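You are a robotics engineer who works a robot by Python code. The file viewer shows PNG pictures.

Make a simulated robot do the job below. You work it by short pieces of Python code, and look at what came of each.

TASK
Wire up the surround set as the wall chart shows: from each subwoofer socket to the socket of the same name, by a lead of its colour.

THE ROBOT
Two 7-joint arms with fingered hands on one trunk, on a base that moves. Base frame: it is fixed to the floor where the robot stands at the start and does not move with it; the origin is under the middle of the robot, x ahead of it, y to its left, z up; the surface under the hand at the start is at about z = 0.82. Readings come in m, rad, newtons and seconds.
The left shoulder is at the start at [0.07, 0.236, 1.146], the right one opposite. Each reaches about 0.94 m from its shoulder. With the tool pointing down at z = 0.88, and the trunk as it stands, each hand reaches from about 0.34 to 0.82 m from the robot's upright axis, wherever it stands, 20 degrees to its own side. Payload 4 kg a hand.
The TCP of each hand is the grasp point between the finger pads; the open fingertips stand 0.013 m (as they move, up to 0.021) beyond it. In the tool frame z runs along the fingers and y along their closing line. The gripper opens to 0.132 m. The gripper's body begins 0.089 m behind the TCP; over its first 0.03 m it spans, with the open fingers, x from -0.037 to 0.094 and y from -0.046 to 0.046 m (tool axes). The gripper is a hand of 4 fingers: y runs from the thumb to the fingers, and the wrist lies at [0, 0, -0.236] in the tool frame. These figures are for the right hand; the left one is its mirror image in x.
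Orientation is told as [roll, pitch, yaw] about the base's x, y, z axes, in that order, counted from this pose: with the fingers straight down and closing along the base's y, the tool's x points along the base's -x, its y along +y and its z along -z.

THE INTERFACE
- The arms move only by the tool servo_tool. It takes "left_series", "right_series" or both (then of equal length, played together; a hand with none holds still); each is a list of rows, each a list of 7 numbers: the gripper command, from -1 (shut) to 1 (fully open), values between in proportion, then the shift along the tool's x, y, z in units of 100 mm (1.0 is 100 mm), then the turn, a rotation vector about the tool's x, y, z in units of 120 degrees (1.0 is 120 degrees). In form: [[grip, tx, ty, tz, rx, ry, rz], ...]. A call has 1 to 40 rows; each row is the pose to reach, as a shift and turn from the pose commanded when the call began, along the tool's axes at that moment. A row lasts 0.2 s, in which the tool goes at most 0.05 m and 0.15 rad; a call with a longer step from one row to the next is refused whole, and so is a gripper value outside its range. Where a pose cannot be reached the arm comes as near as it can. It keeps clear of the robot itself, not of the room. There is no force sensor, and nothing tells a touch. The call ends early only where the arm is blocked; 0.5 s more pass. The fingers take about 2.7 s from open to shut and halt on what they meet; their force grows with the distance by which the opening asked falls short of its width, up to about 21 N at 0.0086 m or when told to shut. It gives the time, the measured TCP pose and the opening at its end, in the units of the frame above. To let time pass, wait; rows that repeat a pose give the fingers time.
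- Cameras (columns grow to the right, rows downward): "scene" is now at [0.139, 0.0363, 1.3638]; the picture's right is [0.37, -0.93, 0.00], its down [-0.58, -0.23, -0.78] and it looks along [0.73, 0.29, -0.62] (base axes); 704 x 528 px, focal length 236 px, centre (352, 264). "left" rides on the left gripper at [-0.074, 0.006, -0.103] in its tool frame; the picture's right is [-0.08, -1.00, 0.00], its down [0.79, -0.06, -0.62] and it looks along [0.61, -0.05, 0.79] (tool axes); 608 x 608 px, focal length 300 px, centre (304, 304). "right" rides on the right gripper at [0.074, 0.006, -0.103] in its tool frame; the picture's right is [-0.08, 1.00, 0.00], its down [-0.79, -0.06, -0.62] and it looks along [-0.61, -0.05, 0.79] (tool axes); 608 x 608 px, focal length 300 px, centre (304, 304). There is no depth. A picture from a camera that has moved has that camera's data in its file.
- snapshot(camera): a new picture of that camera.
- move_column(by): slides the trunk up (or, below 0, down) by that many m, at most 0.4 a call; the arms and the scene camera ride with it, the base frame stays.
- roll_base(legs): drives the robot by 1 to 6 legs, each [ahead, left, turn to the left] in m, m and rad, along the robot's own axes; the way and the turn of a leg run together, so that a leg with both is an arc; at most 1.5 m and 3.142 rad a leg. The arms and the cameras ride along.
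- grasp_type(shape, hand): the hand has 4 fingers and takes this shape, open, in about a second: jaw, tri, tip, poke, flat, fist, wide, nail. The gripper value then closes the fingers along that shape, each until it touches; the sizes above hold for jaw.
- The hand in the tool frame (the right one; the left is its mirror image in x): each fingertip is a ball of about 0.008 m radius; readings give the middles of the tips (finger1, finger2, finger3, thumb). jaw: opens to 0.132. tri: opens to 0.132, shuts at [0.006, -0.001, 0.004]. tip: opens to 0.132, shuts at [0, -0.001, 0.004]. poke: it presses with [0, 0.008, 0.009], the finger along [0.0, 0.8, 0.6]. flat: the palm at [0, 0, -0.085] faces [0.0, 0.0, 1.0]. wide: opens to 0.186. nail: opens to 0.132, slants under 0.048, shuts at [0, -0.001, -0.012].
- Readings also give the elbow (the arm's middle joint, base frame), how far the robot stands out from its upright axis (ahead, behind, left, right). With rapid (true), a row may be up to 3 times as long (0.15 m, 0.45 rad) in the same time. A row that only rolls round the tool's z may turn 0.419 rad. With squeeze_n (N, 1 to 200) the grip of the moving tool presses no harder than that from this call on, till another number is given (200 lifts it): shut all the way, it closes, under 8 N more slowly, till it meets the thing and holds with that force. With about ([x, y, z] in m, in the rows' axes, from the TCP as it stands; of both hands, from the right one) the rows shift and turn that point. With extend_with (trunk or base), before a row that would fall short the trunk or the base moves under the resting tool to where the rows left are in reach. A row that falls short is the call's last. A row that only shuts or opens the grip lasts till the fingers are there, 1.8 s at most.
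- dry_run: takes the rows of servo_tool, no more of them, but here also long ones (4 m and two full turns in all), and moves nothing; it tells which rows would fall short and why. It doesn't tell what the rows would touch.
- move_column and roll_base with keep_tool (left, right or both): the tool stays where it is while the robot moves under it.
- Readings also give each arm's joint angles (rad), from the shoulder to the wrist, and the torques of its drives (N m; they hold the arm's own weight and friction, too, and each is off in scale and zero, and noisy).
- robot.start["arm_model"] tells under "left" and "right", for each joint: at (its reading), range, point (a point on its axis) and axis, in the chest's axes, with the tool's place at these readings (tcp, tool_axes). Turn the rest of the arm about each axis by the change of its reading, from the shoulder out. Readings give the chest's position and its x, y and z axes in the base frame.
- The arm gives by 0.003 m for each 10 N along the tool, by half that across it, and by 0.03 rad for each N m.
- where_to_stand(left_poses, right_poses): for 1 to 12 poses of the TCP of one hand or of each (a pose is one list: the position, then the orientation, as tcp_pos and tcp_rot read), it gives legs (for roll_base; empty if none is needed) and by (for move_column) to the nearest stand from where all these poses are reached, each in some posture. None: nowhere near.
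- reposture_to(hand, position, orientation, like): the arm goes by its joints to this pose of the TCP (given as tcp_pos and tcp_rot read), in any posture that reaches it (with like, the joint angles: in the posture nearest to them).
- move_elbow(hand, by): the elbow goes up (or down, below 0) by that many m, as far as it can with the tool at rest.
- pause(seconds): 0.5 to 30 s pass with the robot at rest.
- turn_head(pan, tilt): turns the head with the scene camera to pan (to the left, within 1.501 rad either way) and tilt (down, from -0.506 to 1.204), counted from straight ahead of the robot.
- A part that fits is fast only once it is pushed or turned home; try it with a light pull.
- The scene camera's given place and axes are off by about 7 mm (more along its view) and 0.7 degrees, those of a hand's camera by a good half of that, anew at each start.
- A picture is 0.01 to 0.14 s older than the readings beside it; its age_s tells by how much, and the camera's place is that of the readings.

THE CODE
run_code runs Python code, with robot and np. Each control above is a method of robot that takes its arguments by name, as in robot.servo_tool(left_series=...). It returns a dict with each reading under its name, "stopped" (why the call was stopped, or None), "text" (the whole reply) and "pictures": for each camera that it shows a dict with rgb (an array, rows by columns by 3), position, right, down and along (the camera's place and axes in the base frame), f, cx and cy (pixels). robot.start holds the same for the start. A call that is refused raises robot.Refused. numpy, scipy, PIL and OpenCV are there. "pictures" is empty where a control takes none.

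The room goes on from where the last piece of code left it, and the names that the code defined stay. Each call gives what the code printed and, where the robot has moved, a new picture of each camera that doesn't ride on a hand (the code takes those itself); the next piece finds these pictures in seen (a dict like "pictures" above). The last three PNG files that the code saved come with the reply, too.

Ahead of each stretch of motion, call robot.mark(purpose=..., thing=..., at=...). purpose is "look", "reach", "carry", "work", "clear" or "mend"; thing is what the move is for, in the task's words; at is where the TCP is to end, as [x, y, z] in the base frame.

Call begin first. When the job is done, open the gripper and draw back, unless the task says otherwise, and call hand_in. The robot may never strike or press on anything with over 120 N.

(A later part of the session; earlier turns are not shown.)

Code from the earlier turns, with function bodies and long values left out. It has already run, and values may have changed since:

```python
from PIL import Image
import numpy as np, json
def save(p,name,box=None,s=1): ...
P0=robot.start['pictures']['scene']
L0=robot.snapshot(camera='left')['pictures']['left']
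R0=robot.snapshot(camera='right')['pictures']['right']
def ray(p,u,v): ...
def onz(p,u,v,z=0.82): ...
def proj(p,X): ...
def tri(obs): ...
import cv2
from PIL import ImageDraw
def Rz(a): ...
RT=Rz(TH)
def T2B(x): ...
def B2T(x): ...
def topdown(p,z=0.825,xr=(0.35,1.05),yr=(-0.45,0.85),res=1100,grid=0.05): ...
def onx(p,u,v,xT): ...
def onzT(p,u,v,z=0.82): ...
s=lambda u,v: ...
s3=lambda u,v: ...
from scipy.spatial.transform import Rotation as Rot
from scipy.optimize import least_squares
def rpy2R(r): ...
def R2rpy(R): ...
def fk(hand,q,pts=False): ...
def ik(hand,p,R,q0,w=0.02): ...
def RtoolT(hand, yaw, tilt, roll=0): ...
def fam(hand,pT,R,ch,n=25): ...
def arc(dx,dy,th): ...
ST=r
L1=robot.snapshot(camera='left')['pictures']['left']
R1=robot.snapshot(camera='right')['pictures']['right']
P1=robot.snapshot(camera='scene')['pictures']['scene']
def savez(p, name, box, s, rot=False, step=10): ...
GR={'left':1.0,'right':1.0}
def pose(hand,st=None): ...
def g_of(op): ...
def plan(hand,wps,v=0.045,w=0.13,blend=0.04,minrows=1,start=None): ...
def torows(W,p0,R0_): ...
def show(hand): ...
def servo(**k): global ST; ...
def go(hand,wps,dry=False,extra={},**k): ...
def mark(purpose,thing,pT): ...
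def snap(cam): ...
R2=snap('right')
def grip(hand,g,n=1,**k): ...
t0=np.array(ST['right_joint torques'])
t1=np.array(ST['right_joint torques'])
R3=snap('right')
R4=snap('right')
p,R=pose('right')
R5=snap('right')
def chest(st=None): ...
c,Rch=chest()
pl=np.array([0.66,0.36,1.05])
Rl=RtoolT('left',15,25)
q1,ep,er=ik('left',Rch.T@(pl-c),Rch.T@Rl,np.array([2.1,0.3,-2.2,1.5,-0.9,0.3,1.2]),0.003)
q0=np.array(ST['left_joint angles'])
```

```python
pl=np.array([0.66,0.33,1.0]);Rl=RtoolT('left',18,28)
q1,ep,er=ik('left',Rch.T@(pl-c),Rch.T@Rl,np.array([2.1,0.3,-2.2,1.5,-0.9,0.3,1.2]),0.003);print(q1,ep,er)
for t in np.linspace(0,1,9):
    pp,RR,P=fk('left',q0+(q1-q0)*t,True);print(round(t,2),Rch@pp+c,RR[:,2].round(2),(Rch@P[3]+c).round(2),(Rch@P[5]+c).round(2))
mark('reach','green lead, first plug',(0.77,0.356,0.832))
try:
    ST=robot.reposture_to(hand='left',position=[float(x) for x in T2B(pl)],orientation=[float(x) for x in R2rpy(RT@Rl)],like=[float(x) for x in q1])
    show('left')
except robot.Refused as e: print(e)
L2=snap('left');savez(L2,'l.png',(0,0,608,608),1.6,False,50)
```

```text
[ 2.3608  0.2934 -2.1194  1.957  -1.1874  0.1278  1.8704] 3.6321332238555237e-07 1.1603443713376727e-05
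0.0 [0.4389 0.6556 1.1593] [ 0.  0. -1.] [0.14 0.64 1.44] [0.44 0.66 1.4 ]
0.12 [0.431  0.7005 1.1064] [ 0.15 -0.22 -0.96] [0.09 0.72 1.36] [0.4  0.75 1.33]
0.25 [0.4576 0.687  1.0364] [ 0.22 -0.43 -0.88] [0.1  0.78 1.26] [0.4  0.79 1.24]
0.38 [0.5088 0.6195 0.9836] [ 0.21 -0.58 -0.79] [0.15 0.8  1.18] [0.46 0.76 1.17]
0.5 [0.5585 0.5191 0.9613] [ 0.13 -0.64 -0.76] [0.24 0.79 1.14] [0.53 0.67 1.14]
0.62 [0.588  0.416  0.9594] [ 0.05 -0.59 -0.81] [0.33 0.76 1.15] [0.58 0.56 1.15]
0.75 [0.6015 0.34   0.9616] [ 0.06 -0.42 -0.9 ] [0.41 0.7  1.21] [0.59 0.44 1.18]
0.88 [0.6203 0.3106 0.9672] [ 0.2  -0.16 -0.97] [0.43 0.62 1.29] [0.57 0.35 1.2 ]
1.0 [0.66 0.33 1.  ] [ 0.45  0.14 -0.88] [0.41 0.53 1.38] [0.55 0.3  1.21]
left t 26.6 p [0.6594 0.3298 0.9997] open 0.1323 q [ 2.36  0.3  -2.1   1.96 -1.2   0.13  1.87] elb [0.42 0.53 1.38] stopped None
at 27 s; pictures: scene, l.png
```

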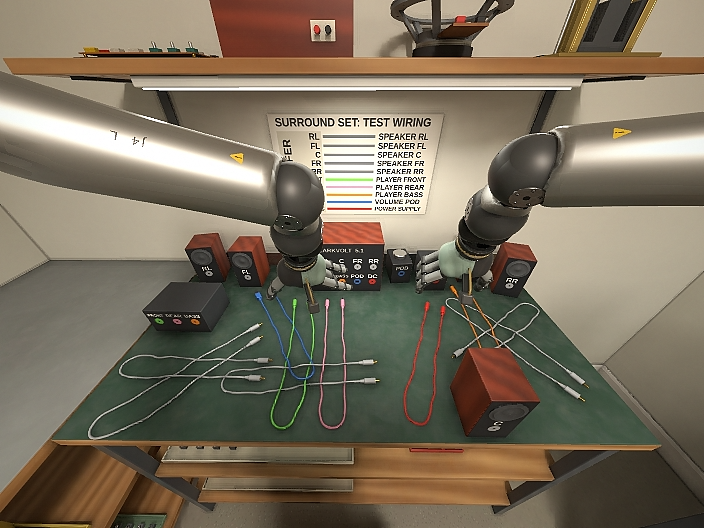

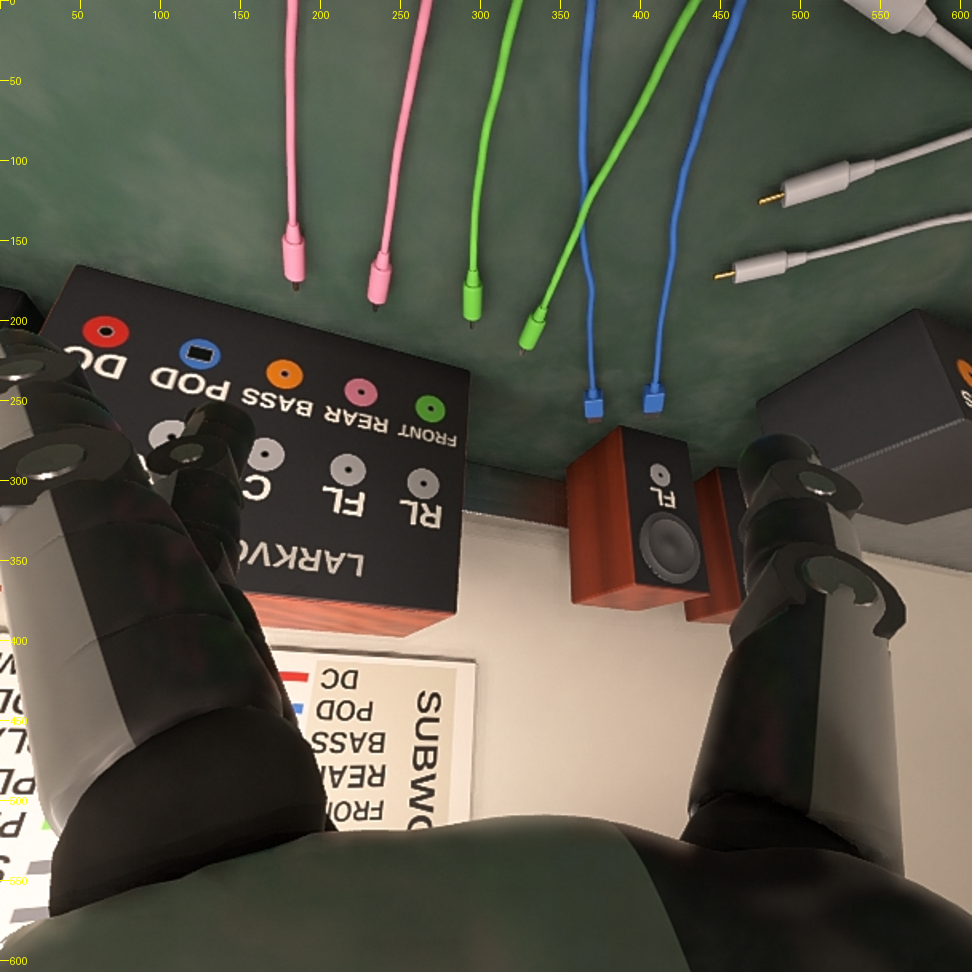

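```python
PIN=np.array([0,-0.001,0.0045])
def tcp_for(pinch,R): return np.array(pinch)-R@PIN
print([onzT(L2,u/1.6,v/1.6,0.8265) for u,v in [(472,287),(472,317)]])
topdown(L2,0.8265,(0.66,0.92),(0.2,0.6),3400,0.02).save('b.png')
Rg=RtoolT('left',20,33)
go('left',[(tcp_for((0.755,0.351,0.875),Rg),Rg,g_of(0.03))],v=0.025)
grip('left',g_of(0.03),1) if ST['left_opening']>0.036 else None
print(np.array(ST['left_fingertips']))
L3=snap('left');savez(L3,'l.png',(0,0,608,608),1.6,True,50)
R6=snap('right')
```

```text
[array([0.7614, 0.356 , 0.8265]), array([0.7848, 0.3647, 0.8265])]
left t 29.5 p [0.7541 0.3503 0.8797] open 0.0294 q [ 2.01  0.24 -2.19  1.67 -1.13 -0.2   1.74] elb [0.48 0.51 1.28] stopped None
  err [1.096  1.1077 0.926 ] [ 0.24 -0.1   0.2 ]
[[-0.0235  0.0975 -0.0069]
 [ 0.      0.0126  0.0022]
 [ 0.0231  0.0973 -0.0073]
 [ 0.0003 -0.0255  0.0021]]
at 29 s; pictures: scene, b.png, l.png
```

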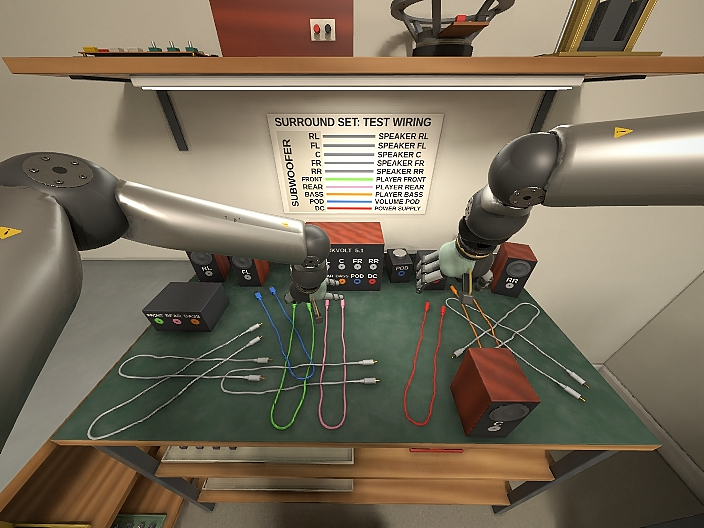

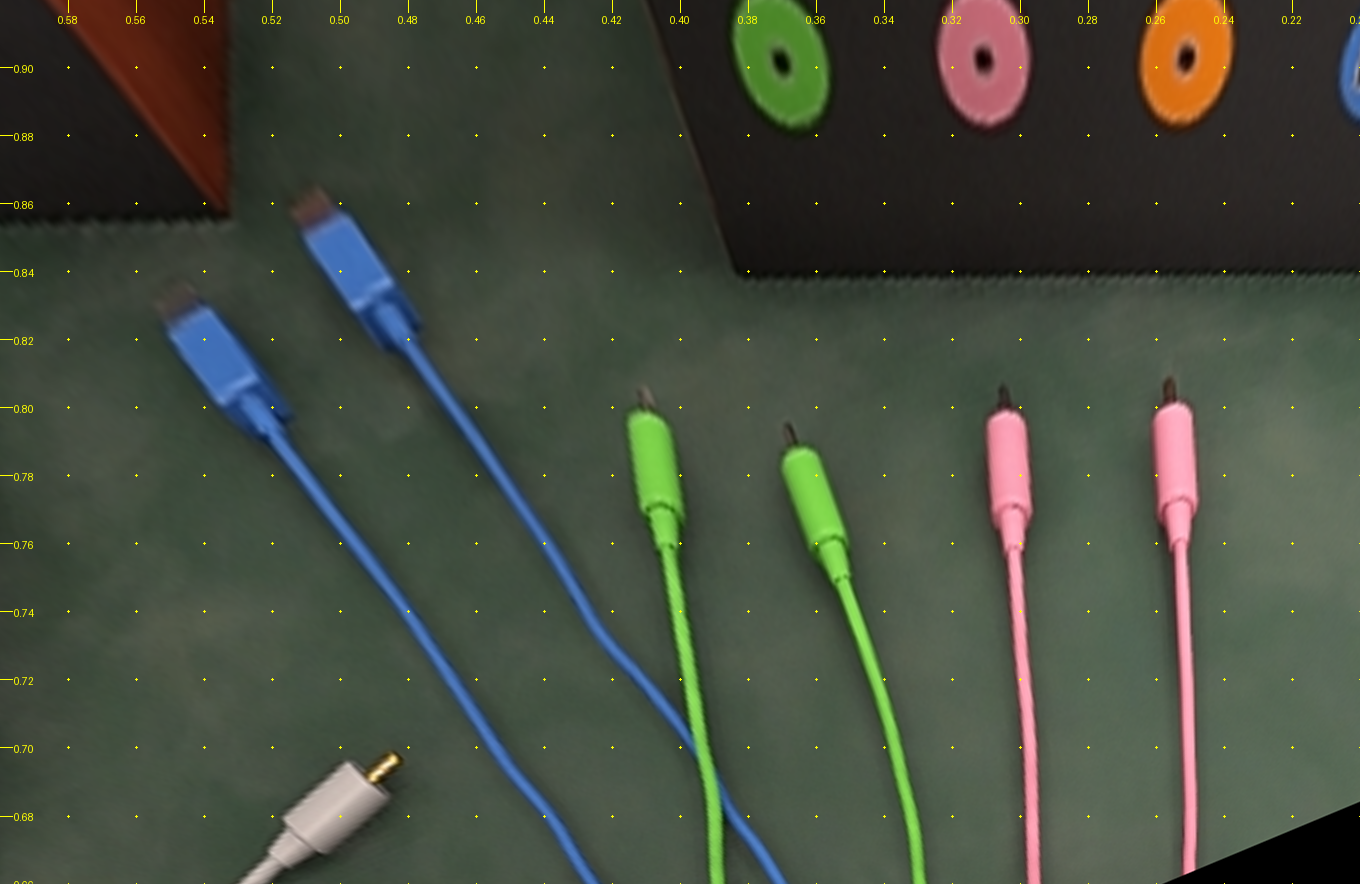

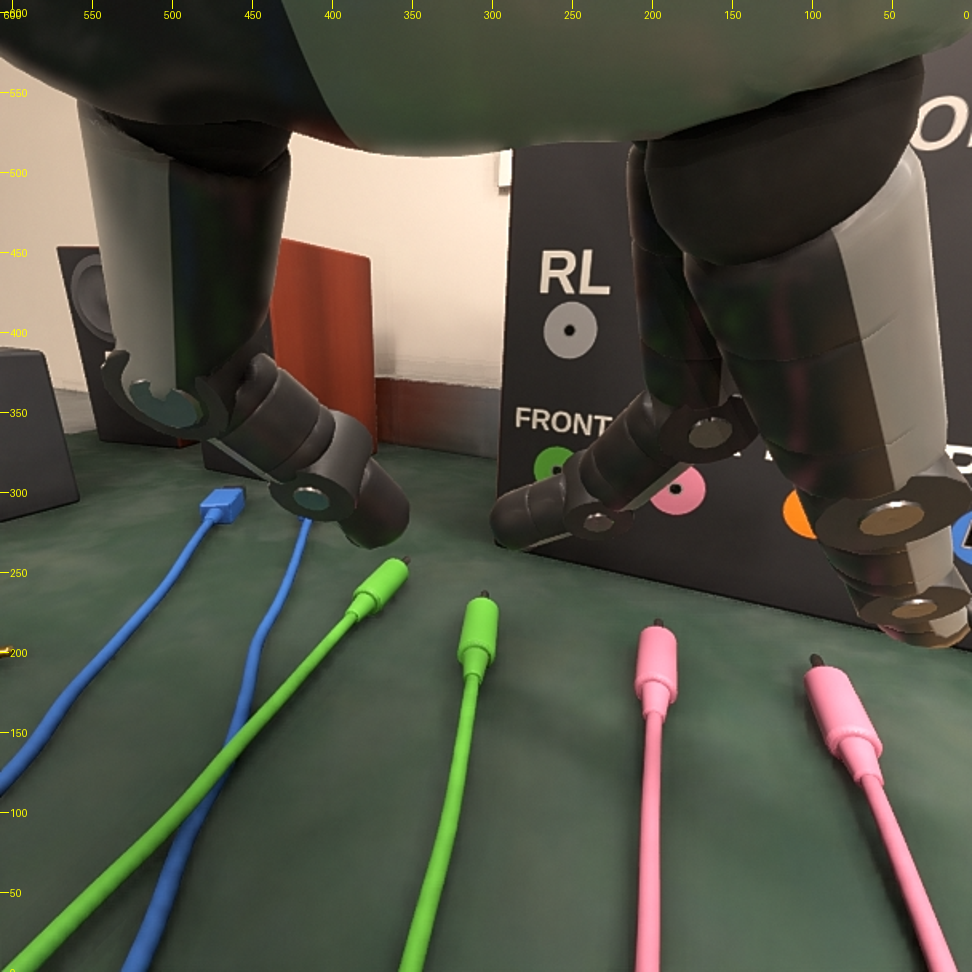

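```python
ST=robot.snapshot(camera='left');L3=ST['pictures']['left'];print(ST['left_opening'],np.array(ST['left_fingertips']),pose('left')[0])
from scipy.ndimage import map_coordinates
def camT(p):
    return B2T(p['position']),np.array([B2T(p['right']),B2T(p['down']),B2T(p['along'])])
def orth(M):
    U,_,V=np.linalg.svd(M);return U@V
def prj(o,M,f,c,X):
    d=(np.atleast_2d(X)-o)@M.T;return c+f*d[:,:2]/d[:,2:3]
def samp(img,uv):
    return np.stack([map_coordinates(img[...,k],[uv[...,1]-0.5,uv[...,0]-0.5],order=1,mode='nearest') for k in range(3)],-1)
# finger hinge discs in tool axes
o,M=camT(L3);pt,Rt=pose('left')
for n,(u,v) in dict(fDIP=(598,521),fPIP=(712,433),tDIP=(311,497),tPIP=(163,408),ftip=(520,520),ttip=(377,517)).items():
    d=Rt.T@(M.T@np.array([(608-u/1.6-304)/300.5,(608-v/1.6-304)/300.5,1]));oo=Rt.T@(o-pt)
    x=0 if 'tip' in n else (-0.0095 if 'DIP' in n else -0.011)
    print(n,oo+d*(x-oo[0])/d[0])
print(Rt.T@(o-pt),M@Rt)
SOCK={}
for i,n in enumerate(['FRONT','REAR','BASS','POD','DC']): SOCK['s'+n]=np.array([0.849,0.356-0.0505*i,0.86])
for i,n in enumerate(['RL','FL','C','FR','RR']): SOCK['s'+n]=np.array([0.849,0.356-0.0505*i,0.92])
savez(L3,'a.png',(150,150,400,440),4,True)
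```

```text
Traceback (most recent call last):
  File "code16", line 2, in <module>
    ST=robot.snapshot(camera='left');L3=ST['pictures']['left'];print(ST['left_opening'],np.array(ST['left_fingertips']),pose('left')[0])
                                                                     ~~^^^^^^^^^^^^^^^^
KeyError: 'left_opening'
at 29 s; pictures: none, as the robot has not moved
```

```python
print(ST.keys(),ST['text'])
d=robot.dry_run(left_series=[[GR['left'],0,0,0,0,0,0]]);print(d.keys(),d['text'])
```

```text
dict_keys(['stopped', 'text', 'taken', 'pictures']) taken
dict_keys(['stopped', 'text', 'every row is in reach', 'left fingertips at the last pose, as now bent (base frame)', 'pictures']) every row is in reach
left fingertips at the last pose, as now bent (base frame): [[0.673, 0.443, 0.873], [0.644, 0.526, 0.878], [0.705, 0.465, 0.898], [0.622, 0.557, 0.878]]
at 29 s; pictures: scene
```

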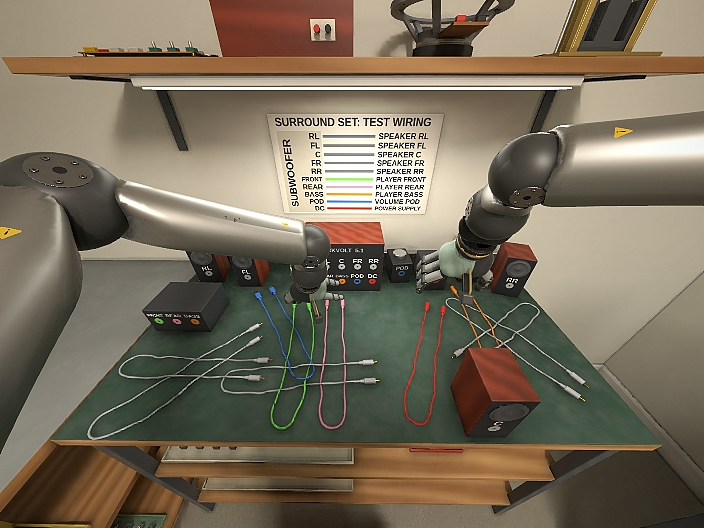

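```python
ST=robot.pause(seconds=0.5);L3=snap('left');print(ST['left_opening'],np.array(ST['left_fingertips']),pose('left')[0])
from scipy.ndimage import map_coordinates
def camT(p):
    return B2T(p['position']),np.array([B2T(p['right']),B2T(p['down']),B2T(p['along'])])
def orth(M):
    U,_,V=np.linalg.svd(M);return U@V
def prj(o,M,f,c,X):
    d=(np.atleast_2d(X)-o)@M.T;return c+f*d[:,:2]/d[:,2:3]
def samp(img,uv):
    return np.stack([map_coordinates(img[...,k],[uv[...,1]-0.5,uv[...,0]-0.5],order=1,mode='nearest') for k in range(3)],-1)
o,M=camT(L3);pt,Rt=pose('left')
for n,(u,v) in dict(fDIP=(598,521),fPIP=(712,433),tDIP=(311,497),tPIP=(163,408),ftip=(520,520),ttip=(377,517)).items():
    d=Rt.T@(M.T@np.array([(608-u/1.6-304)/300.5,(608-v/1.6-304)/300.5,1]));oo=Rt.T@(o-pt)
    x=0 if 'tip' in n else (-0.0095 if 'DIP' in n else -0.011)
    print(n,oo+d*(x-oo[0])/d[0])
print(Rt.T@(o-pt),M@Rt)
o,M=camT(snap('right'));pt,Rt=pose('right');print(Rt.T@(o-pt),M@Rt)
SOCK={}
for i,n in enumerate(['FRONT','REAR','BASS','POD','DC']): SOCK['s'+n]=np.array([0.849,0.356-0.0505*i,0.86])
for i,n in enumerate(['RL','FL','C','FR','RR']): SOCK['s'+n]=np.array([0.849,0.356-0.0505*i,0.92])
savez(L3,'a.png',(150,150,430,440),4,True)
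```

```text
0.0295 [[-0.0232  0.1021 -0.0121]
 [-0.0014  0.0237  0.0057]
 [ 0.0232  0.1014 -0.0116]
 [ 0.0003 -0.024   0.0025]] [0.7541 0.3501 0.8799]
fDIP [-0.0095  0.0254 -0.0106]
fPIP [-0.011   0.0396 -0.0424]
tDIP [-0.0095 -0.042  -0.0129]
tPIP [-0.011  -0.0619 -0.0411]
ftip [0.     0.0078 0.0051]
ttip [ 0.     -0.0322  0.0082]
[-0.0738  0.0044 -0.1037] [[-0.0775 -0.9969 -0.0002]
 [ 0.7859 -0.0611 -0.6154]
 [ 0.6135 -0.0478  0.7882]]
[ 0.0737  0.0072 -0.1038] [[-0.0755  0.9972  0.0007]
 [-0.7853 -0.0591 -0.6164]
 [-0.6145 -0.047   0.7875]]
at 30 s; pictures: scene, a.png
```

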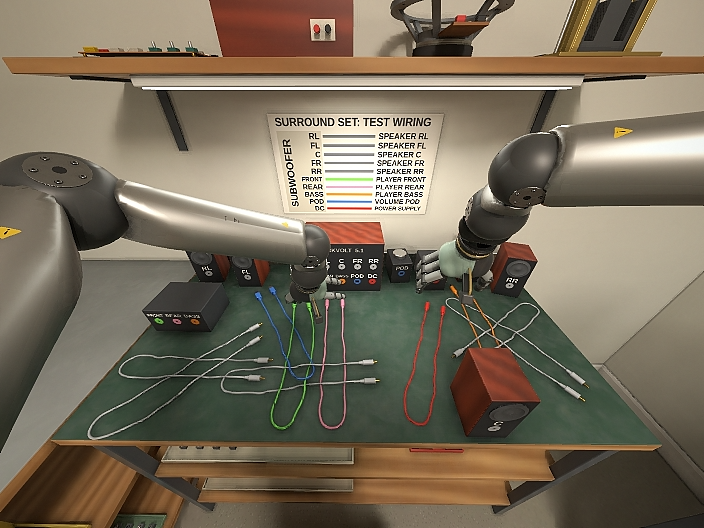

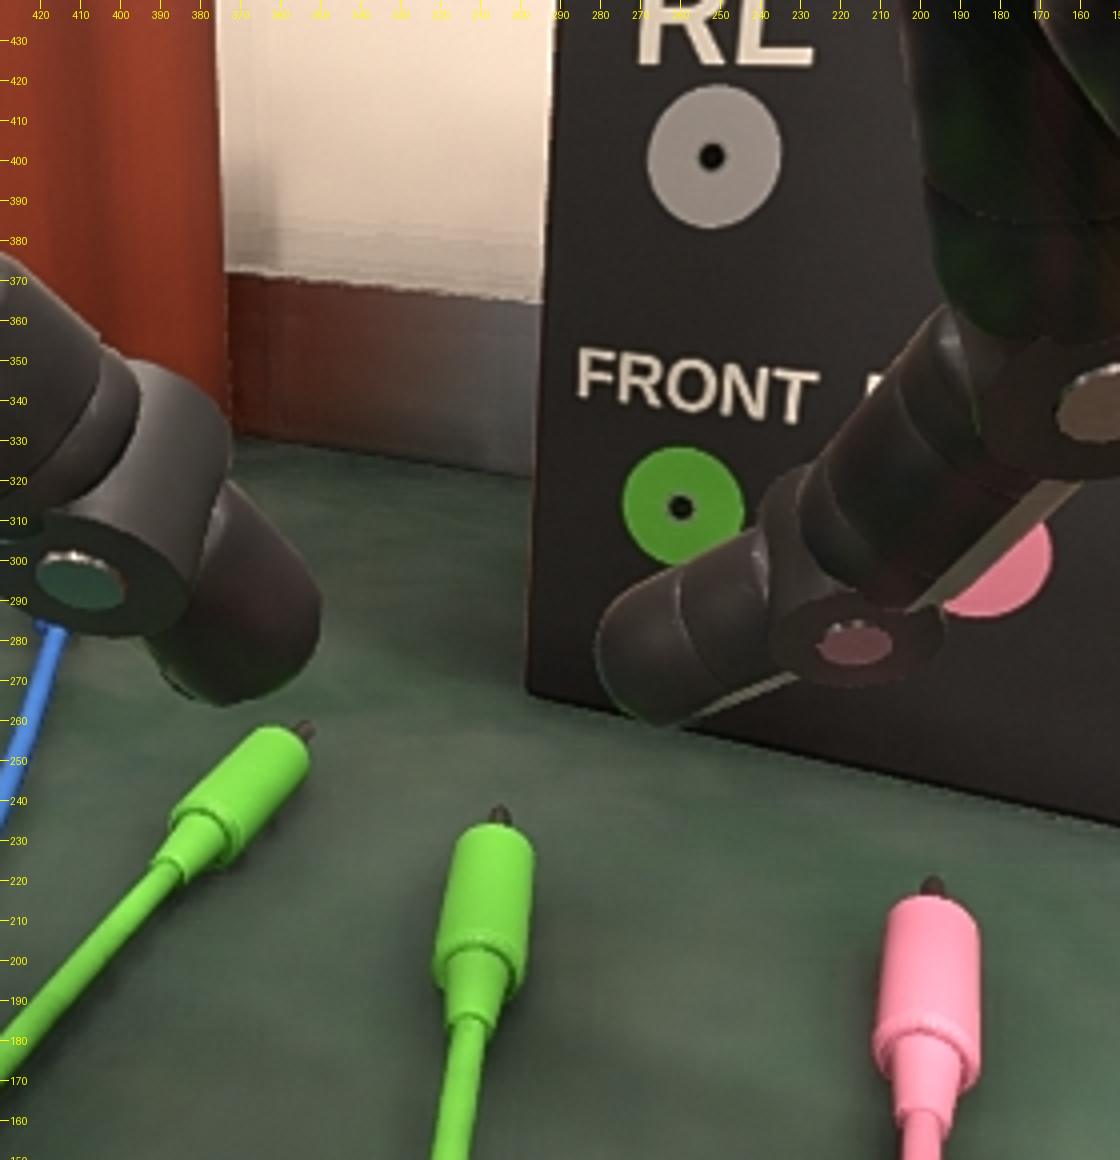

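```python
RR_=0.0115
CAL={'left':np.zeros(6),'right':np.zeros(6),'scene':np.zeros(6)}
def cam(p,name,d=None):
    o,M=camT(p);M=orth(M);d=CAL[name] if d is None else d
    return o+M.T@d[:3],Rot.from_rotvec(d[3:]).as_matrix()@M,p['f'],np.array([p['cx'],p['cy']])
def circ(X,yaw,r,n=72):
    a=np.linspace(0,2*np.pi,n,endpoint=False);e=Rz(np.radians(yaw))@np.array([0,1,0])
    return X+r*(np.outer(np.cos(a),e)+np.outer(np.sin(a),[0,0,1]))
def ring_fit(p,C,X0,yaw=0,r=None,search=True,mask=None):
    """fit the coloured ring; returns 3D centre (from its size), pixel centre, inlier share, rms, edge points"""
    r=r or RR_;img=np.asarray(p['rgb']).astype(float);val=img.max(-1);X=np.array(X0,float)
    o,M,f,c=C
    def edges(X,w):
        uv=prj(*C,circ(X,yaw,r));ce=prj(*C,X)[0];t=np.roll(uv,-1,0)-np.roll(uv,1,0);n=np.c_[t[:,1],-t[:,0]];n/=np.linalg.norm(n,axis=1)[:,None]
        n*=np.sign(((uv-ce)*n).sum(1))[:,None]
        s=np.arange(-w,w+.01,0.25);S=uv[:,None]+s[None,:,None]*n[:,None]
        V=map_coordinates(val,[S[...,1]-.5,S[...,0]-.5],order=1,mode='nearest')
        G=V[:,:-4]-V[:,4:];k=G.argmax(1);g=G.max(1);E=[]
        for i in range(len(uv)):
            a,b=max(0,k[i]-4),min(G.shape[1],k[i]+5);ww=np.clip(G[i,a:b]-0.4*g[i],0,None)+1e-9
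            E.append(uv[i]+n[i]*((s[a+2:b+2]*ww).sum()/ww.sum()))
        return np.array(E),n,g
    if search:
        uv=prj(*C,circ(X,yaw,r*0.8,36));uo=prj(*C,circ(X,yaw,r*1.2,36));rad=np.linalg.norm(uv-uv.mean(0),axis=1).max()/0.8
        w=search if search is not True else max(6,rad*1.0)
        sh=np.stack(np.meshgrid(np.arange(-w,w+.1,.5),np.arange(-w,w+.1,.5)),-1).reshape(-1,1,2)
        Vi=map_coordinates(val,[(uv+sh)[...,1]-.5,(uv+sh)[...,0]-.5],order=1);Vo=map_coordinates(val,[(uo+sh)[...,1]-.5,(uo+sh)[...,0]-.5],order=1)
        b=sh[np.clip(Vi-Vo,-20,60).mean(1).argmax(),0];z=(X-o)@M[2];X=X+M.T@np.r_[b*z/f,0]
    for w in (3,2,2):
        E,n,g=edges(X,w);ok=g>0.45*np.percentile(g,75)
        if mask is not None: ok&=mask(E)
        res=lambda Y:(((prj(*C,circ(Y,yaw,r))-E)*n).sum(1))[ok]
        if ok.sum()<8: return None
        X=least_squares(res,X,loss='cauchy',f_scale=0.25,x_scale=1e-3).x
    e=res(X);inl=np.abs(e)<0.5
    return dict(X=X,uv=prj(*C,X)[0],share=inl.sum()/72,rms=float(np.sqrt((e[inl]**2).mean())),E=E[ok][inl])
SOCK.update(pFRONT=np.array([0.676,0.752,0.86]),pREAR=np.array([0.676,0.702,0.86]),pBASS=np.array([0.676,0.652,0.86]),FL=np.array([0.866,0.573,0.86]),RL=np.array([0.892,0.72,0.86]),POD=np.array([0.89,0.052,0.86]),DC=np.array([0.852,-0.056,0.86]),FR=np.array([0.897,-0.195,0.86]),RR=np.array([0.828,-0.29,0.86]))
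YAW={k:0 for k in SOCK};YAW.update(RR=-18,POD=3,FR=2)
P2=seen['scene']
views=[('scene',P0,'sFRONT sREAR sBASS sRL sFL sC pFRONT pREAR pBASS FL DC FR RR'),('scene',P1,'sFRONT sREAR sBASS sPOD sRL sFL sC sFR pFRONT pREAR pBASS FL RL POD DC FR RR'),('scene',P2,'sPOD sDC sFR sRR pFRONT pREAR pBASS FL RL POD'),
('right',R0,'POD DC FR RR'),('right',R1,'sFRONT sREAR sBASS sPOD sRL sFL sC sFR sRR RR'),('right',R2,'sBASS sC'),('right',R3,'DC'),('right',R4,'POD DC FR'),('right',R5,'POD DC FR RR sBASS'),('left',L2,'sFRONT sREAR sBASS sPOD sDC sRL sFL sC FL'),('left',L3,'sRL sFRONT')]
OBS=[]
for i,(cn,p,ns) in enumerate(views):
    C=cam(p,cn)
    for n in ns.split():
        F=ring_fit(p,C,SOCK[n],YAW[n],search=(4 if cn=='scene' else True))
        if F is None: print(i,n,'none');continue
        print(i,cn,n,F['uv'].round(1),(F['uv']-prj(*C,SOCK[n])[0]).round(1),F['X'],round(F['share'],2),round(F['rms'],2))
        if F['share']>0.55: OBS.append((i,n,F))
```

```text
0 scene sFRONT [280.2 246.2] [ 1.  -0.3] [0.88   0.3672 0.8397] 1.0 0.12
0 scene sREAR [293. 247.] [ 0.9 -0.3] [0.8743 0.3127 0.8437] 1.0 0.16
0 scene sBASS [305.9 247.9] [ 0.7 -0.4] [0.896  0.2691 0.8284] 0.88 0.12
0 scene sRL [277.  232.4] [ 1.  -0.4] [0.8829 0.3686 0.9006] 1.0 0.13
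0 scene sFL [290.4 233.3] [ 0.9 -0.3] [0.8978 0.323  0.8908] 1.0 0.14
0 scene sC [304.  234.1] [ 0.8 -0.3] [0.8769 0.2617 0.904 ] 0.93 0.12
0 scene pFRONT [148.1 267. ] [ 0.9 -0.7] [0.7301 0.8226 0.8128] 1.0 0.12
0 scene pREAR [161.7 268.4] [ 0.7 -0.4] [0.7168 0.7519 0.8235] 1.0 0.13
0 scene pBASS [175.3 269.6] [ 0.5 -0.3] [0.713  0.6947 0.8264] 1.0 0.1
0 scene FL [227.2 239.6] [-0.  -0.9] [0.9137 0.6095 0.8312] 0.97 0.11
0 scene DC [390.3 253. ] [ 1.5 -0.2] [ 0.9022 -0.0656  0.8259] 1.0 0.12
0 scene FR [427.9 248.6] [ 1.8 -0.2] [ 0.9209 -0.2077  0.8454] 0.96 0.11
0 scene RR [458.1 261.6] [ 1.5 -0.2] [ 0.8782 -0.3162  0.8242] 1.0 0.12
1 scene sFRONT [312.9 281.2] [ 0.8 -0.1] [0.8814 0.3603 0.8335] 1.0 0.12
1 scene sREAR [327.9 281.3] [ 0.7 -0. ] [0.8784 0.307  0.8356] 1.0 0.12
1 scene sBASS [342.9 281.4] [0.7 0. ] [0.8797 0.2542 0.8343] 1.0 0.12
1 scene sPOD [357.9 281.5] [0.6 0.1] [0.8531 0.2023 0.8562] 1.0 0.12
1 scene sRL [311.1 266.6] [ 0.8 -0.3] [0.8958 0.3634 0.887 ] 1.0 0.12
1 scene sFL [326.7 266.7] [ 0.7 -0.3] [0.874  0.3067 0.9029] 1.0 0.11
1 scene sC [342.4 266.8] [ 0.6 -0.2] [0.8733 0.2542 0.903 ] 1.0 0.11
1 scene sFR [358.1 266.9] [ 0.6 -0.1] [0.8707 0.2018 0.9046] 1.0 0.14
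1 scene pFRONT [160.1 320.6] [ 0.2 -0.7] [0.7127 0.7943 0.8204] 1.0 0.11
1 scene pREAR [178.1 321.1] [ 0.1 -0.2] [0.7018 0.7295 0.8311] 1.0 0.15
1 scene pBASS [196.1 321.5] [0.  0.1] [0.7047 0.6805 0.8259] 1.0 0.12
1 scene FL [248.4 277.2] [-0.8 -0.8] [0.8964 0.592  0.8389] 1.0 0.14
1 scene RL [209.6 273.5] [-0.3  0.3] [0.897  0.7254 0.8549] 0.89 0.18
1 scene POD [402.  273.6] [ 1.3 -0.4] [0.8941 0.0467 0.8586] 1.0 0.1
1 scene DC [436.2 281. ] [ 1.5 -0.1] [ 0.8895 -0.0783  0.8292] 1.0 0.13
1 scene FR [472.2 273. ] [1.7 0.1] [ 0.9213 -0.2167  0.8408] 1.0 0.16
1 scene RR [509.7 286.1] [1.7 0.2] [ 0.853  -0.3179  0.8374] 0.96 0.12
2 scene sPOD [357.3 281.4] [0.6 0.1] [0.8456 0.2027 0.8625] 0.97 0.13
2 scene sDC [372.3 281.5] [0.5 0.1] [0.8656 0.1506 0.8455] 1.0 0.12
2 scene sFR [357.5 266.7] [ 0.6 -0.2] [0.8686 0.202  0.9062] 1.0 0.11
2 scene sRR [373.3 266.8] [ 0.6 -0.1] [0.8731 0.1494 0.9026] 1.0 0.14
2 scene pFRONT [159.1 321. ] [ 0.3 -0.6] [0.7067 0.7875 0.8268] 1.0 0.16
2 scene pREAR [177.1 321.5] [ 0.2 -0.2] [0.7085 0.7373 0.8229] 1.0 0.12
2 scene pBASS [195.1 321.7] [-0.  0.] [0.7056 0.6815 0.8254] 1.0 0.1
2 scene FL [247.7 277.3] [-0.7 -0.8] [0.8974 0.5924 0.8381] 1.0 0.12
2 scene RL [208.7 273.6] [-0.3  0.2] [0.8985 0.7265 0.854 ] 0.89 0.21
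2 scene POD [401.5 273.4] [ 1.2 -0.4] [0.8848 0.0493 0.8656] 1.0 0.13
3 right POD [434.6 365.6] [0.6 2.5] [0.9032 0.0533 0.8565] 1.0 0.12
3 right DC [380.3 365.4] [0.2 2.3] [ 0.8659 -0.0571  0.8548] 1.0 0.08
3 right FR [323.9 391. ] [0.  2.3] [ 0.9168 -0.2007  0.8513] 1.0 0.14
3 right RR [274.8 382. ] [0.6 2.4] [ 0.8517 -0.2998  0.8469] 1.0 0.1
4 right sFRONT [365.1 338.4] [0.2 1.9] [0.8611 0.358  0.8531] 1.0 0.13
4 right sREAR [339.4 339.9] [0.2 2. ] [0.8573 0.306  0.8574] 1.0 0.12
4 right sBASS [313.8 341.1] [0.1 2. ] [0.859  0.2547 0.8556] 1.0 0.13
4 right sPOD [288.5 342.6] [0.1 2.2] [0.859  0.2035 0.8561] 1.0 0.13
4 right sRL [370.3 362.2] [0.2 2.4] [0.861  0.3579 0.9154] 1.0 0.11
4 right sFL [342.3 363.5] [0.2 2.4] [0.8632 0.3065 0.9135] 1.0 0.13
4 right sC [314.7 365. ] [0.3 2.5] [0.8609 0.255  0.9159] 1.0 0.13
4 right sFR [287.  366.4] [0.1 2.6] [0.8604 0.2033 0.9166] 1.0 0.13
4 right sRR [259.8 367.6] [0.2 2.6] [0.8594 0.1522 0.9174] 1.0 0.14
4 right RR [ 43.7 349.3] [-1.1  3.8] [ 0.8504 -0.3154  0.8477] 1.0 0.08
5 right sBASS [432.3 322.1] [1.9 4.3] [0.8551 0.2581 0.86  ] 0.82 0.13
5 right sC [457.5 384.6] [3.  6.8] [0.8531 0.2571 0.9235] 0.64 0.13
6 right DC [ 97.  334.9] [-2.6  6.1] [ 0.862 -0.065  0.859] 1.0 0.12
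7 right POD [382.2 438.4] [0.1 3.4] [0.9085 0.0544 0.8587] 1.0 0.09
7 right DC [313.5 431.8] [-0.2  3.4] [ 0.8681 -0.0572  0.8589] 1.0 0.11
7 right FR [231.1 445.9] [-0.5  3.1] [ 0.9117 -0.1995  0.8598] 1.0 0.12
8 right POD [381.7 265. ] [0.2 4.2] [0.9032 0.0523 0.858 ] 1.0 0.11
8 right DC [293.4 262.1] [-0.1  4.1] [ 0.862 -0.059  0.859] 1.0 0.1
8 right FR [211.4 294.2] [-0.2  3.6] [ 0.9076 -0.2013  0.8595] 1.0 0.13
8 right RR [122.4 280.9] [0.8 4.2] [ 0.8406 -0.301   0.8573] 1.0 0.09
8 right sBASS [583.4 209.6] [3.6 2.4] [0.8578 0.2636 0.8573] 1.0 0.09
9 left sFRONT [269.3 255.7] [1.5 1.5] [0.8569 0.3598 0.8563] 1.0 0.1
9 left sREAR [226.  245.4] [1.7 1.8] [0.8563 0.3081 0.857 ] 1.0 0.07
9 left sBASS [178.2 234. ] [2.  2.2] [0.8573 0.2564 0.8566] 1.0 0.09
9 left sPOD [125.3 221.5] [2.3 2.6] [0.8575 0.2047 0.8569] 1.0 0.09
9 left sDC [ 66.5 207.5] [2.8 3.1] [0.8585 0.1528 0.8565] 1.0 0.1
9 left sRL [264.9 302.5] [1.7 2.1] [0.8559 0.3597 0.9189] 1.0 0.12
9 left sFL [217.9 293.9] [1.8 2.4] [0.8555 0.3081 0.9194] 1.0 0.13
9 left sC [165.7 284.2] [2.2 2.8] [0.8573 0.2566 0.9188] 0.75 0.14
9 left FL [413.  297.2] [4.8 2. ] [0.8728 0.5878 0.8571] 1.0 0.11
10 left sRL [251.7 400.6] [2.1 6. ] [0.8548 0.3593 0.9236] 1.0 0.1
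10 left sFRONT [259.5 313. ] [1.6 4.5] [0.854  0.3588 0.8616] 0.79 0.11
at 30 s; pictures: none, as the robot has not moved
```

```python
def BA(verbose=True):
    global RR_
    names=sorted({n for _,n,_ in OBS});nv=len(views);cams=['left','right','scene']
    def unpack(x):
        cal={c:x[6*i:6*i+6] for i,c in enumerate(cams)};k=18
        nz=x[k:k+6*nv].reshape(nv,6);k+=6*nv
        pts={n:x[k+3*i:k+3*i+3] for i,n in enumerate(names)};return cal,nz,pts,x[-4],x[-3:]
    def f(x):
        cal,nz,pts,r,bias=unpack(x);res=[]
        Cs=[cam(p,cn,cal[cn]+nz[i]) for i,(cn,p,_) in enumerate(views)]
        for i,n,F in OBS:
            C=Cs[i];res+=list((prj(*C,pts[n])[0]-F['uv'])/(0.12 if F['share']>0.9 else 0.3))
            if views[i][0]!='scene' and F['share']>0.7:
                z=(pts[n]-C[0])@C[1][2];res.append((C[2]*r/z+bias[cams.index(views[i][0])]-F['rad'])/0.06)
        for c in cams: res+=list(cal[c][:3]/(0.005 if c=='scene' else 0.003))+list(cal[c][3:]/(0.008 if c=='scene' else 0.005))
        res+=list((nz[:,:3]/0.0006).ravel())+list((nz[:,3:]/0.0015).ravel())+list(bias/0.2)
        lo=[n for n in names if SOCK[n][2]<0.89];zm=np.mean([pts[n][2] for n in lo]);res+=[(pts[n][2]-zm)/0.0005 for n in lo]
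        sb=[n for n in names if n[0]=='s'];A=np.array([[1,pts[n][1]] for n in sb]);xx=np.array([pts[n][0] for n in sb]);res+=list((xx-A@np.linalg.lstsq(A,xx,rcond=None)[0])/0.0002)
        return np.array(res)
    x0=np.r_[np.concatenate([CAL[c] for c in cams]),np.zeros(6*nv),np.concatenate([SOCK[n] for n in names]),RR_,np.zeros(3)]
    s=least_squares(f,x0,x_scale=1e-3,loss='soft_l1',f_scale=2,max_nfev=25)
    cal,nz,pts,r,bias=unpack(s.x);sd=np.sqrt(np.diag(np.linalg.inv(s.jac.T@s.jac)))
    print('rms',np.sqrt((s.fun**2).mean()),'r',r,bias)
    for i,c in enumerate(cams): print(c,cal[c]*1000,sd[6*i:6*i+6]*1000)
    if verbose:
        print((nz*1000).round(1))
        for n in names: print(n,pts[n])
    return cal,pts,r
for i,n,F in OBS:
    if 'rad' not in F:
        C=cam(views[i][1],views[i][0]);F['rad']=C[2]*RR_/((F['X']-C[0])@C[1][2])
cal,pts,r=BA()
```

```text
rms 0.5902949960171638 r 0.011167282056814325 [0. 0. 0.]
left [-1.3603 -2.0566  0.6823 -0.1227  1.251  -1.5059] [1.86   1.9269 1.6353 3.3189 2.9232 2.2504]
right [-0.2448 -3.1261  2.0071 -1.0267  0.6802 -2.0789] [1.8039 1.6334 1.6099 2.0494 1.5598 1.6134]
scene [-1.266   0.0637  2.2059  0.1844  1.3476  1.8984] [2.2111 2.7122 1.7728 3.3075 2.1537 1.7368]
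[[-0.5 -0.   0.2  0.2  0.8  0.4]
 [ 0.   0.   0.7  0.   0.4  0.8]
 [-0.  -0.   0.2 -0.  -0.   0.5]
 [-0.1  0.2  0.2  0.1  0.3 -0.1]
 [ 0.4 -0.1  0.7 -0.2 -0.8 -1.2]
 [ 0.1 -0.7  0.3 -0.3  0.   0.1]
 [ 0.1 -0.7  0.  -0.4 -0.1 -0.2]
 [-0.1  0.2 -0.2  0.2  0.1 -0. ]
 [-0.5 -0.5 -0.1 -0.4  1.1 -0.4]
 [-0.4  0.   0.3  0.3  1.1 -1.2]
 [-0.2 -1.1  0.1 -0.3  0.1 -0.1]]
DC [ 0.8526 -0.0576  0.8608]
FL [0.8652 0.5765 0.8613]
FR [ 0.8973 -0.1966  0.8606]
POD [0.8914 0.0504 0.8609]
RL [0.891  0.7209 0.86  ]
RR [ 0.8292 -0.2903  0.8604]
pBASS [0.675  0.6521 0.8599]
pFRONT [0.6766 0.7519 0.8604]
pREAR [0.6756 0.7019 0.86  ]
sBASS [0.8486 0.2552 0.8603]
sC [0.8488 0.2553 0.9206]
sDC [0.849  0.1549 0.8603]
sFL [0.8487 0.3053 0.9205]
sFR [0.8489 0.2048 0.9205]
sFRONT [0.8486 0.3554 0.8602]
sPOD [0.8489 0.205  0.8602]
sREAR [0.8487 0.3053 0.8602]
sRL [0.8487 0.3555 0.9205]
sRR [0.849  0.1545 0.9202]
at 30 s; pictures: none, as the robot has not moved
```

```python
CAL.update(cal);SOCK.update(pts);RR_=0.0111
def rayC(C,u,v):
    d=C[1].T@np.r_[(np.array([u,v])-C[3])/C[2],1];return C[0],d/np.linalg.norm(d)
def hit(C,u,v,ax,val):
    o,d=rayC(C,u,v);return o+d*(val-o[ax])/d[ax]
C=cam(L3,'left');pt,Rt=pose('left')
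print('sub corner',hit(C,298.3,267.2,0,0.8488),hit(C,150,233.3,0,0.8488))
print('tips',prj(*C,pt+np.array(ST['left_fingertips'])@Rt.T))
# plug model: x along the plug, 0 at the body's front
PL={'jack':dict(r=0.006,L=0.026,r1=0.0042,r2=0.003,L2=0.012,rp=0.00175,Lp=0.014)}
def hull_pts(C,F,a,m,parts=('body',)):
    e1=np.cross(a,[0,0,1]);e1/=np.linalg.norm(e1);e2=np.cross(a,e1);t=np.linspace(0,2*np.pi,48,endpoint=False);K=np.outer(np.cos(t),e1)+np.outer(np.sin(t),e2)
    D=dict(body=(F+m['r']*K,F-a*m['L']+m['r']*K),rel=(F-a*m['L']+m['r1']*K,F-a*(m['L']+m['L2'])+m['r2']*K),pin=(F+a*m['Lp']+m['rp']*K,F+m['rp']*K))
    return {k:[prj(*C,x) for x in v] for k,v in D.items()}
def adir(yaw,pitch=0):
    y,p=np.radians([yaw,pitch]);return np.array([np.cos(y)*np.cos(p),np.sin(y)*np.cos(p),np.sin(p)])
def zoom(p,ce,hw,s,curves=(),dots=(),hh=None):
    hh=hh or hw
    box=(int(ce[0]-hw),int(ce[1]-hh),int(ce[0]+hw),int(ce[1]+hh))
    im=Image.fromarray(np.asarray(p['rgb']).astype(np.uint8)).crop(box);im=im.resize((im.width*s,im.height*s),Image.BICUBIC).rotate(180);d=ImageDraw.Draw(im)
    T=lambda q:(im.width-(q[0]-box[0])*s,im.height-(q[1]-box[1])*s)
    for cv_,col in curves: d.line([T(q) for q in cv_],fill=col)
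    for q,col in dots: x,y=T(q);d.ellipse([x-1.5,y-1.5,x+1.5,y+1.5],fill=col)
    st=10 if hw<100 else 20
    for u in range(int(np.ceil(box[0]/st)*st),box[2],st): x=T((u,0))[0];d.line([(x,0),(x,8)],fill=(255,255,0));d.text((x-8,9),str(u),fill=(255,255,0))
    for v in range(int(np.ceil(box[1]/st)*st),box[3],st): y=T((0,v))[1];d.line([(0,y),(8,y)],fill=(255,255,0));d.text((10,y-5),str(v),fill=(255,255,0))
    return im
def plug_curves(C,F,a,m):
    H=hull_pts(C,F,a,m);out=[]
    for k,(A,B) in H.items():
        h=cv2.convexHull(np.r_[A,B].astype(np.float32))[:,0];out.append((np.r_[h,h[:1]],(255,0,0) if k=='body' else (0,255,255)))
    out.append((np.r_[H['body'][1],H['body'][1][:1]],(255,0,0)))
    return out
ims=[zoom(L3,(310,208),35,10),zoom(L3,(198,188),35,10)]
def side(ims,name):
    W=sum(i.width for i in ims);H=max(i.height for i in ims);o=Image.new('RGB',(W,H));x=0
    for i in ims: o.paste(i,(x,0));x+=i.width
    o.save(name)
side(ims,'a.png')
side([zoom(L2,(505,113),45,9,hh=25),zoom(L2,(475,166),35,9,hh=25)],'b.png')
```

```text
sub corner [0.8488 0.384  0.8181] [0.8488 0.276  0.8181]
tips [[ -2.2264 241.643 ]
 [249.6093 281.9066]
 [ 60.8403 341.5642]
 [359.7184 296.2566]]
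at 30 s; pictures: a.png, b.png
```

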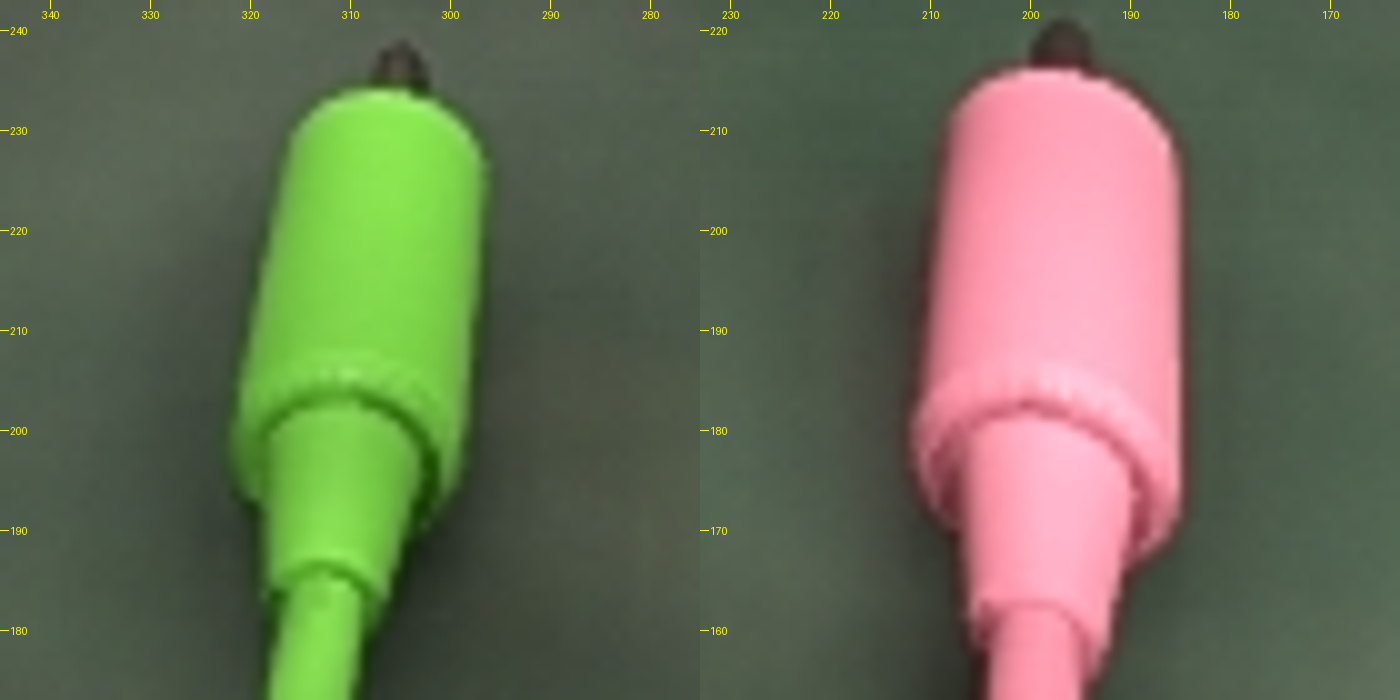

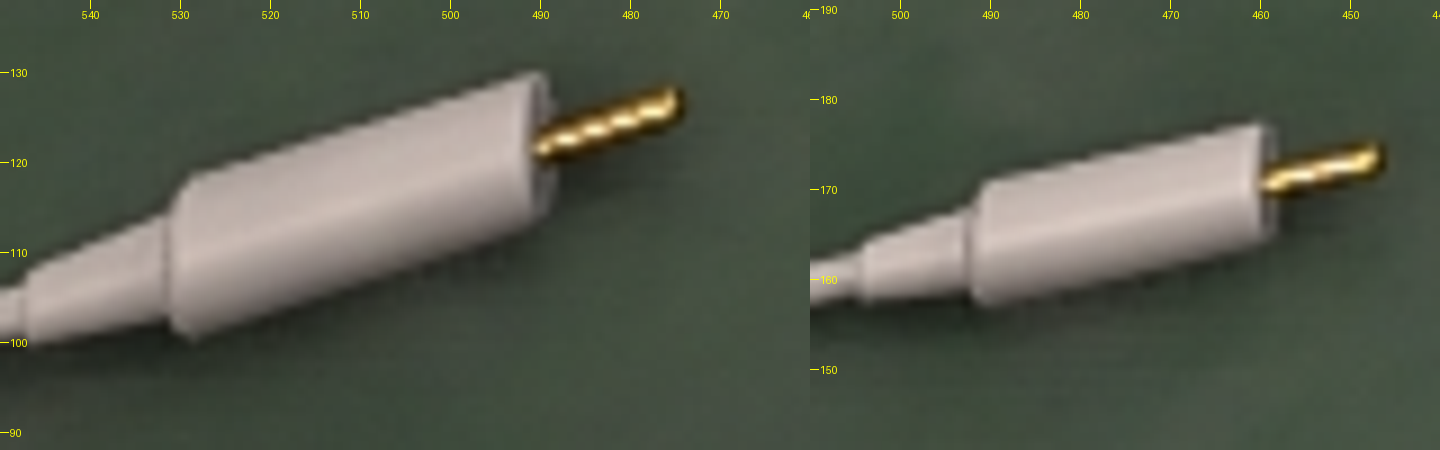

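```python
NOM={'left':np.array([-0.074,0.006,-0.103]),'right':np.array([0.074,0.006,-0.103])}
def nomM(h):
    s=1 if h=='right' else -1
    return orth(np.array([[-0.077,0.997*s,0],[-0.7855*s,-0.0603,-0.616],[-0.6143*s,-0.0482,0.7877]]))
def camtool(h,d=None):
    d=CAL[h] if d is None else d;M=nomM(h)
    return NOM[h]+M.T@d[:3],Rot.from_rotvec(d[3:]).as_matrix()@M,300.5,np.array([304.,304.])
def ball(C,X,r=0.008):
    v=X-C[0];v/=np.linalg.norm(v);e1=np.cross(v,[0.3,0.2,1]);e1/=np.linalg.norm(e1);e2=np.cross(v,e1);t=np.linspace(0,2*np.pi,40)
    return prj(*C,X+r*(np.outer(np.cos(t),e1)+np.outer(np.sin(t),e2)))
def bright(p,g=0.6):
    q=dict(p);q['rgb']=(255*(np.asarray(p['rgb'])/255.)**g).astype(np.uint8);return q
def tipviews(items,name):
    ims=[]
    for h,p,X in items:
        C=camtool(h);X=np.array(X);ims.append(zoom(bright(p),prj(*C,X)[0],40,6,[(ball(C,X),(255,0,0))],[(prj(*C,X)[0],(255,0,0))]));print(h,X,prj(*C,X)[0])
    W=480;o=Image.new('RGB',(W*3,W*((len(ims)+2)//3)))
    for i,im in enumerate(ims): o.paste(im,(W*(i%3),W*(i//3)))
    o.save(name)
TL=[('left',L1,[0,0.074,0.005]),('left',L1,[0,-0.076,0.004]),('left',L0,[-0.023,0.074,0.005]),('left',L3,[0,0.0233,0.0052]),('left',L3,[0,-0.0245,0.003])]
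TR=[('right',R0,[0.023,0.074,0.005]),('right',R0,[0,-0.076,0.004]),('right',R1,[0,0.074,0.005]),('right',R5,[0,-0.0645,0.004]),('right',R5,[-0.023,0.063,0.005])]
tipviews(TL,'a.png');tipviews(TR,'b.png')
```

```text
left [0.    0.074 0.005] [133.1046 279.4554]
left [ 0.    -0.076  0.004] [479.3403 301.9996]
left [-0.023  0.074  0.005] [116.2698 228.1361]
left [0.     0.0233 0.0052] [254.024 286.602]
left [ 0.     -0.0245  0.003 ] [364.6573 296.34  ]
right [0.023 0.074 0.005] [498.8133 229.627 ]
right [ 0.    -0.076  0.004] [131.3379 305.3186]
right [0.    0.074 0.005] [481.2352 281.3788]
right [ 0.     -0.0645  0.004 ] [156.8731 303.6747]
right [-0.023  0.063  0.005] [443.0352 324.0595]
at 30 s; pictures: a.png, b.png
```

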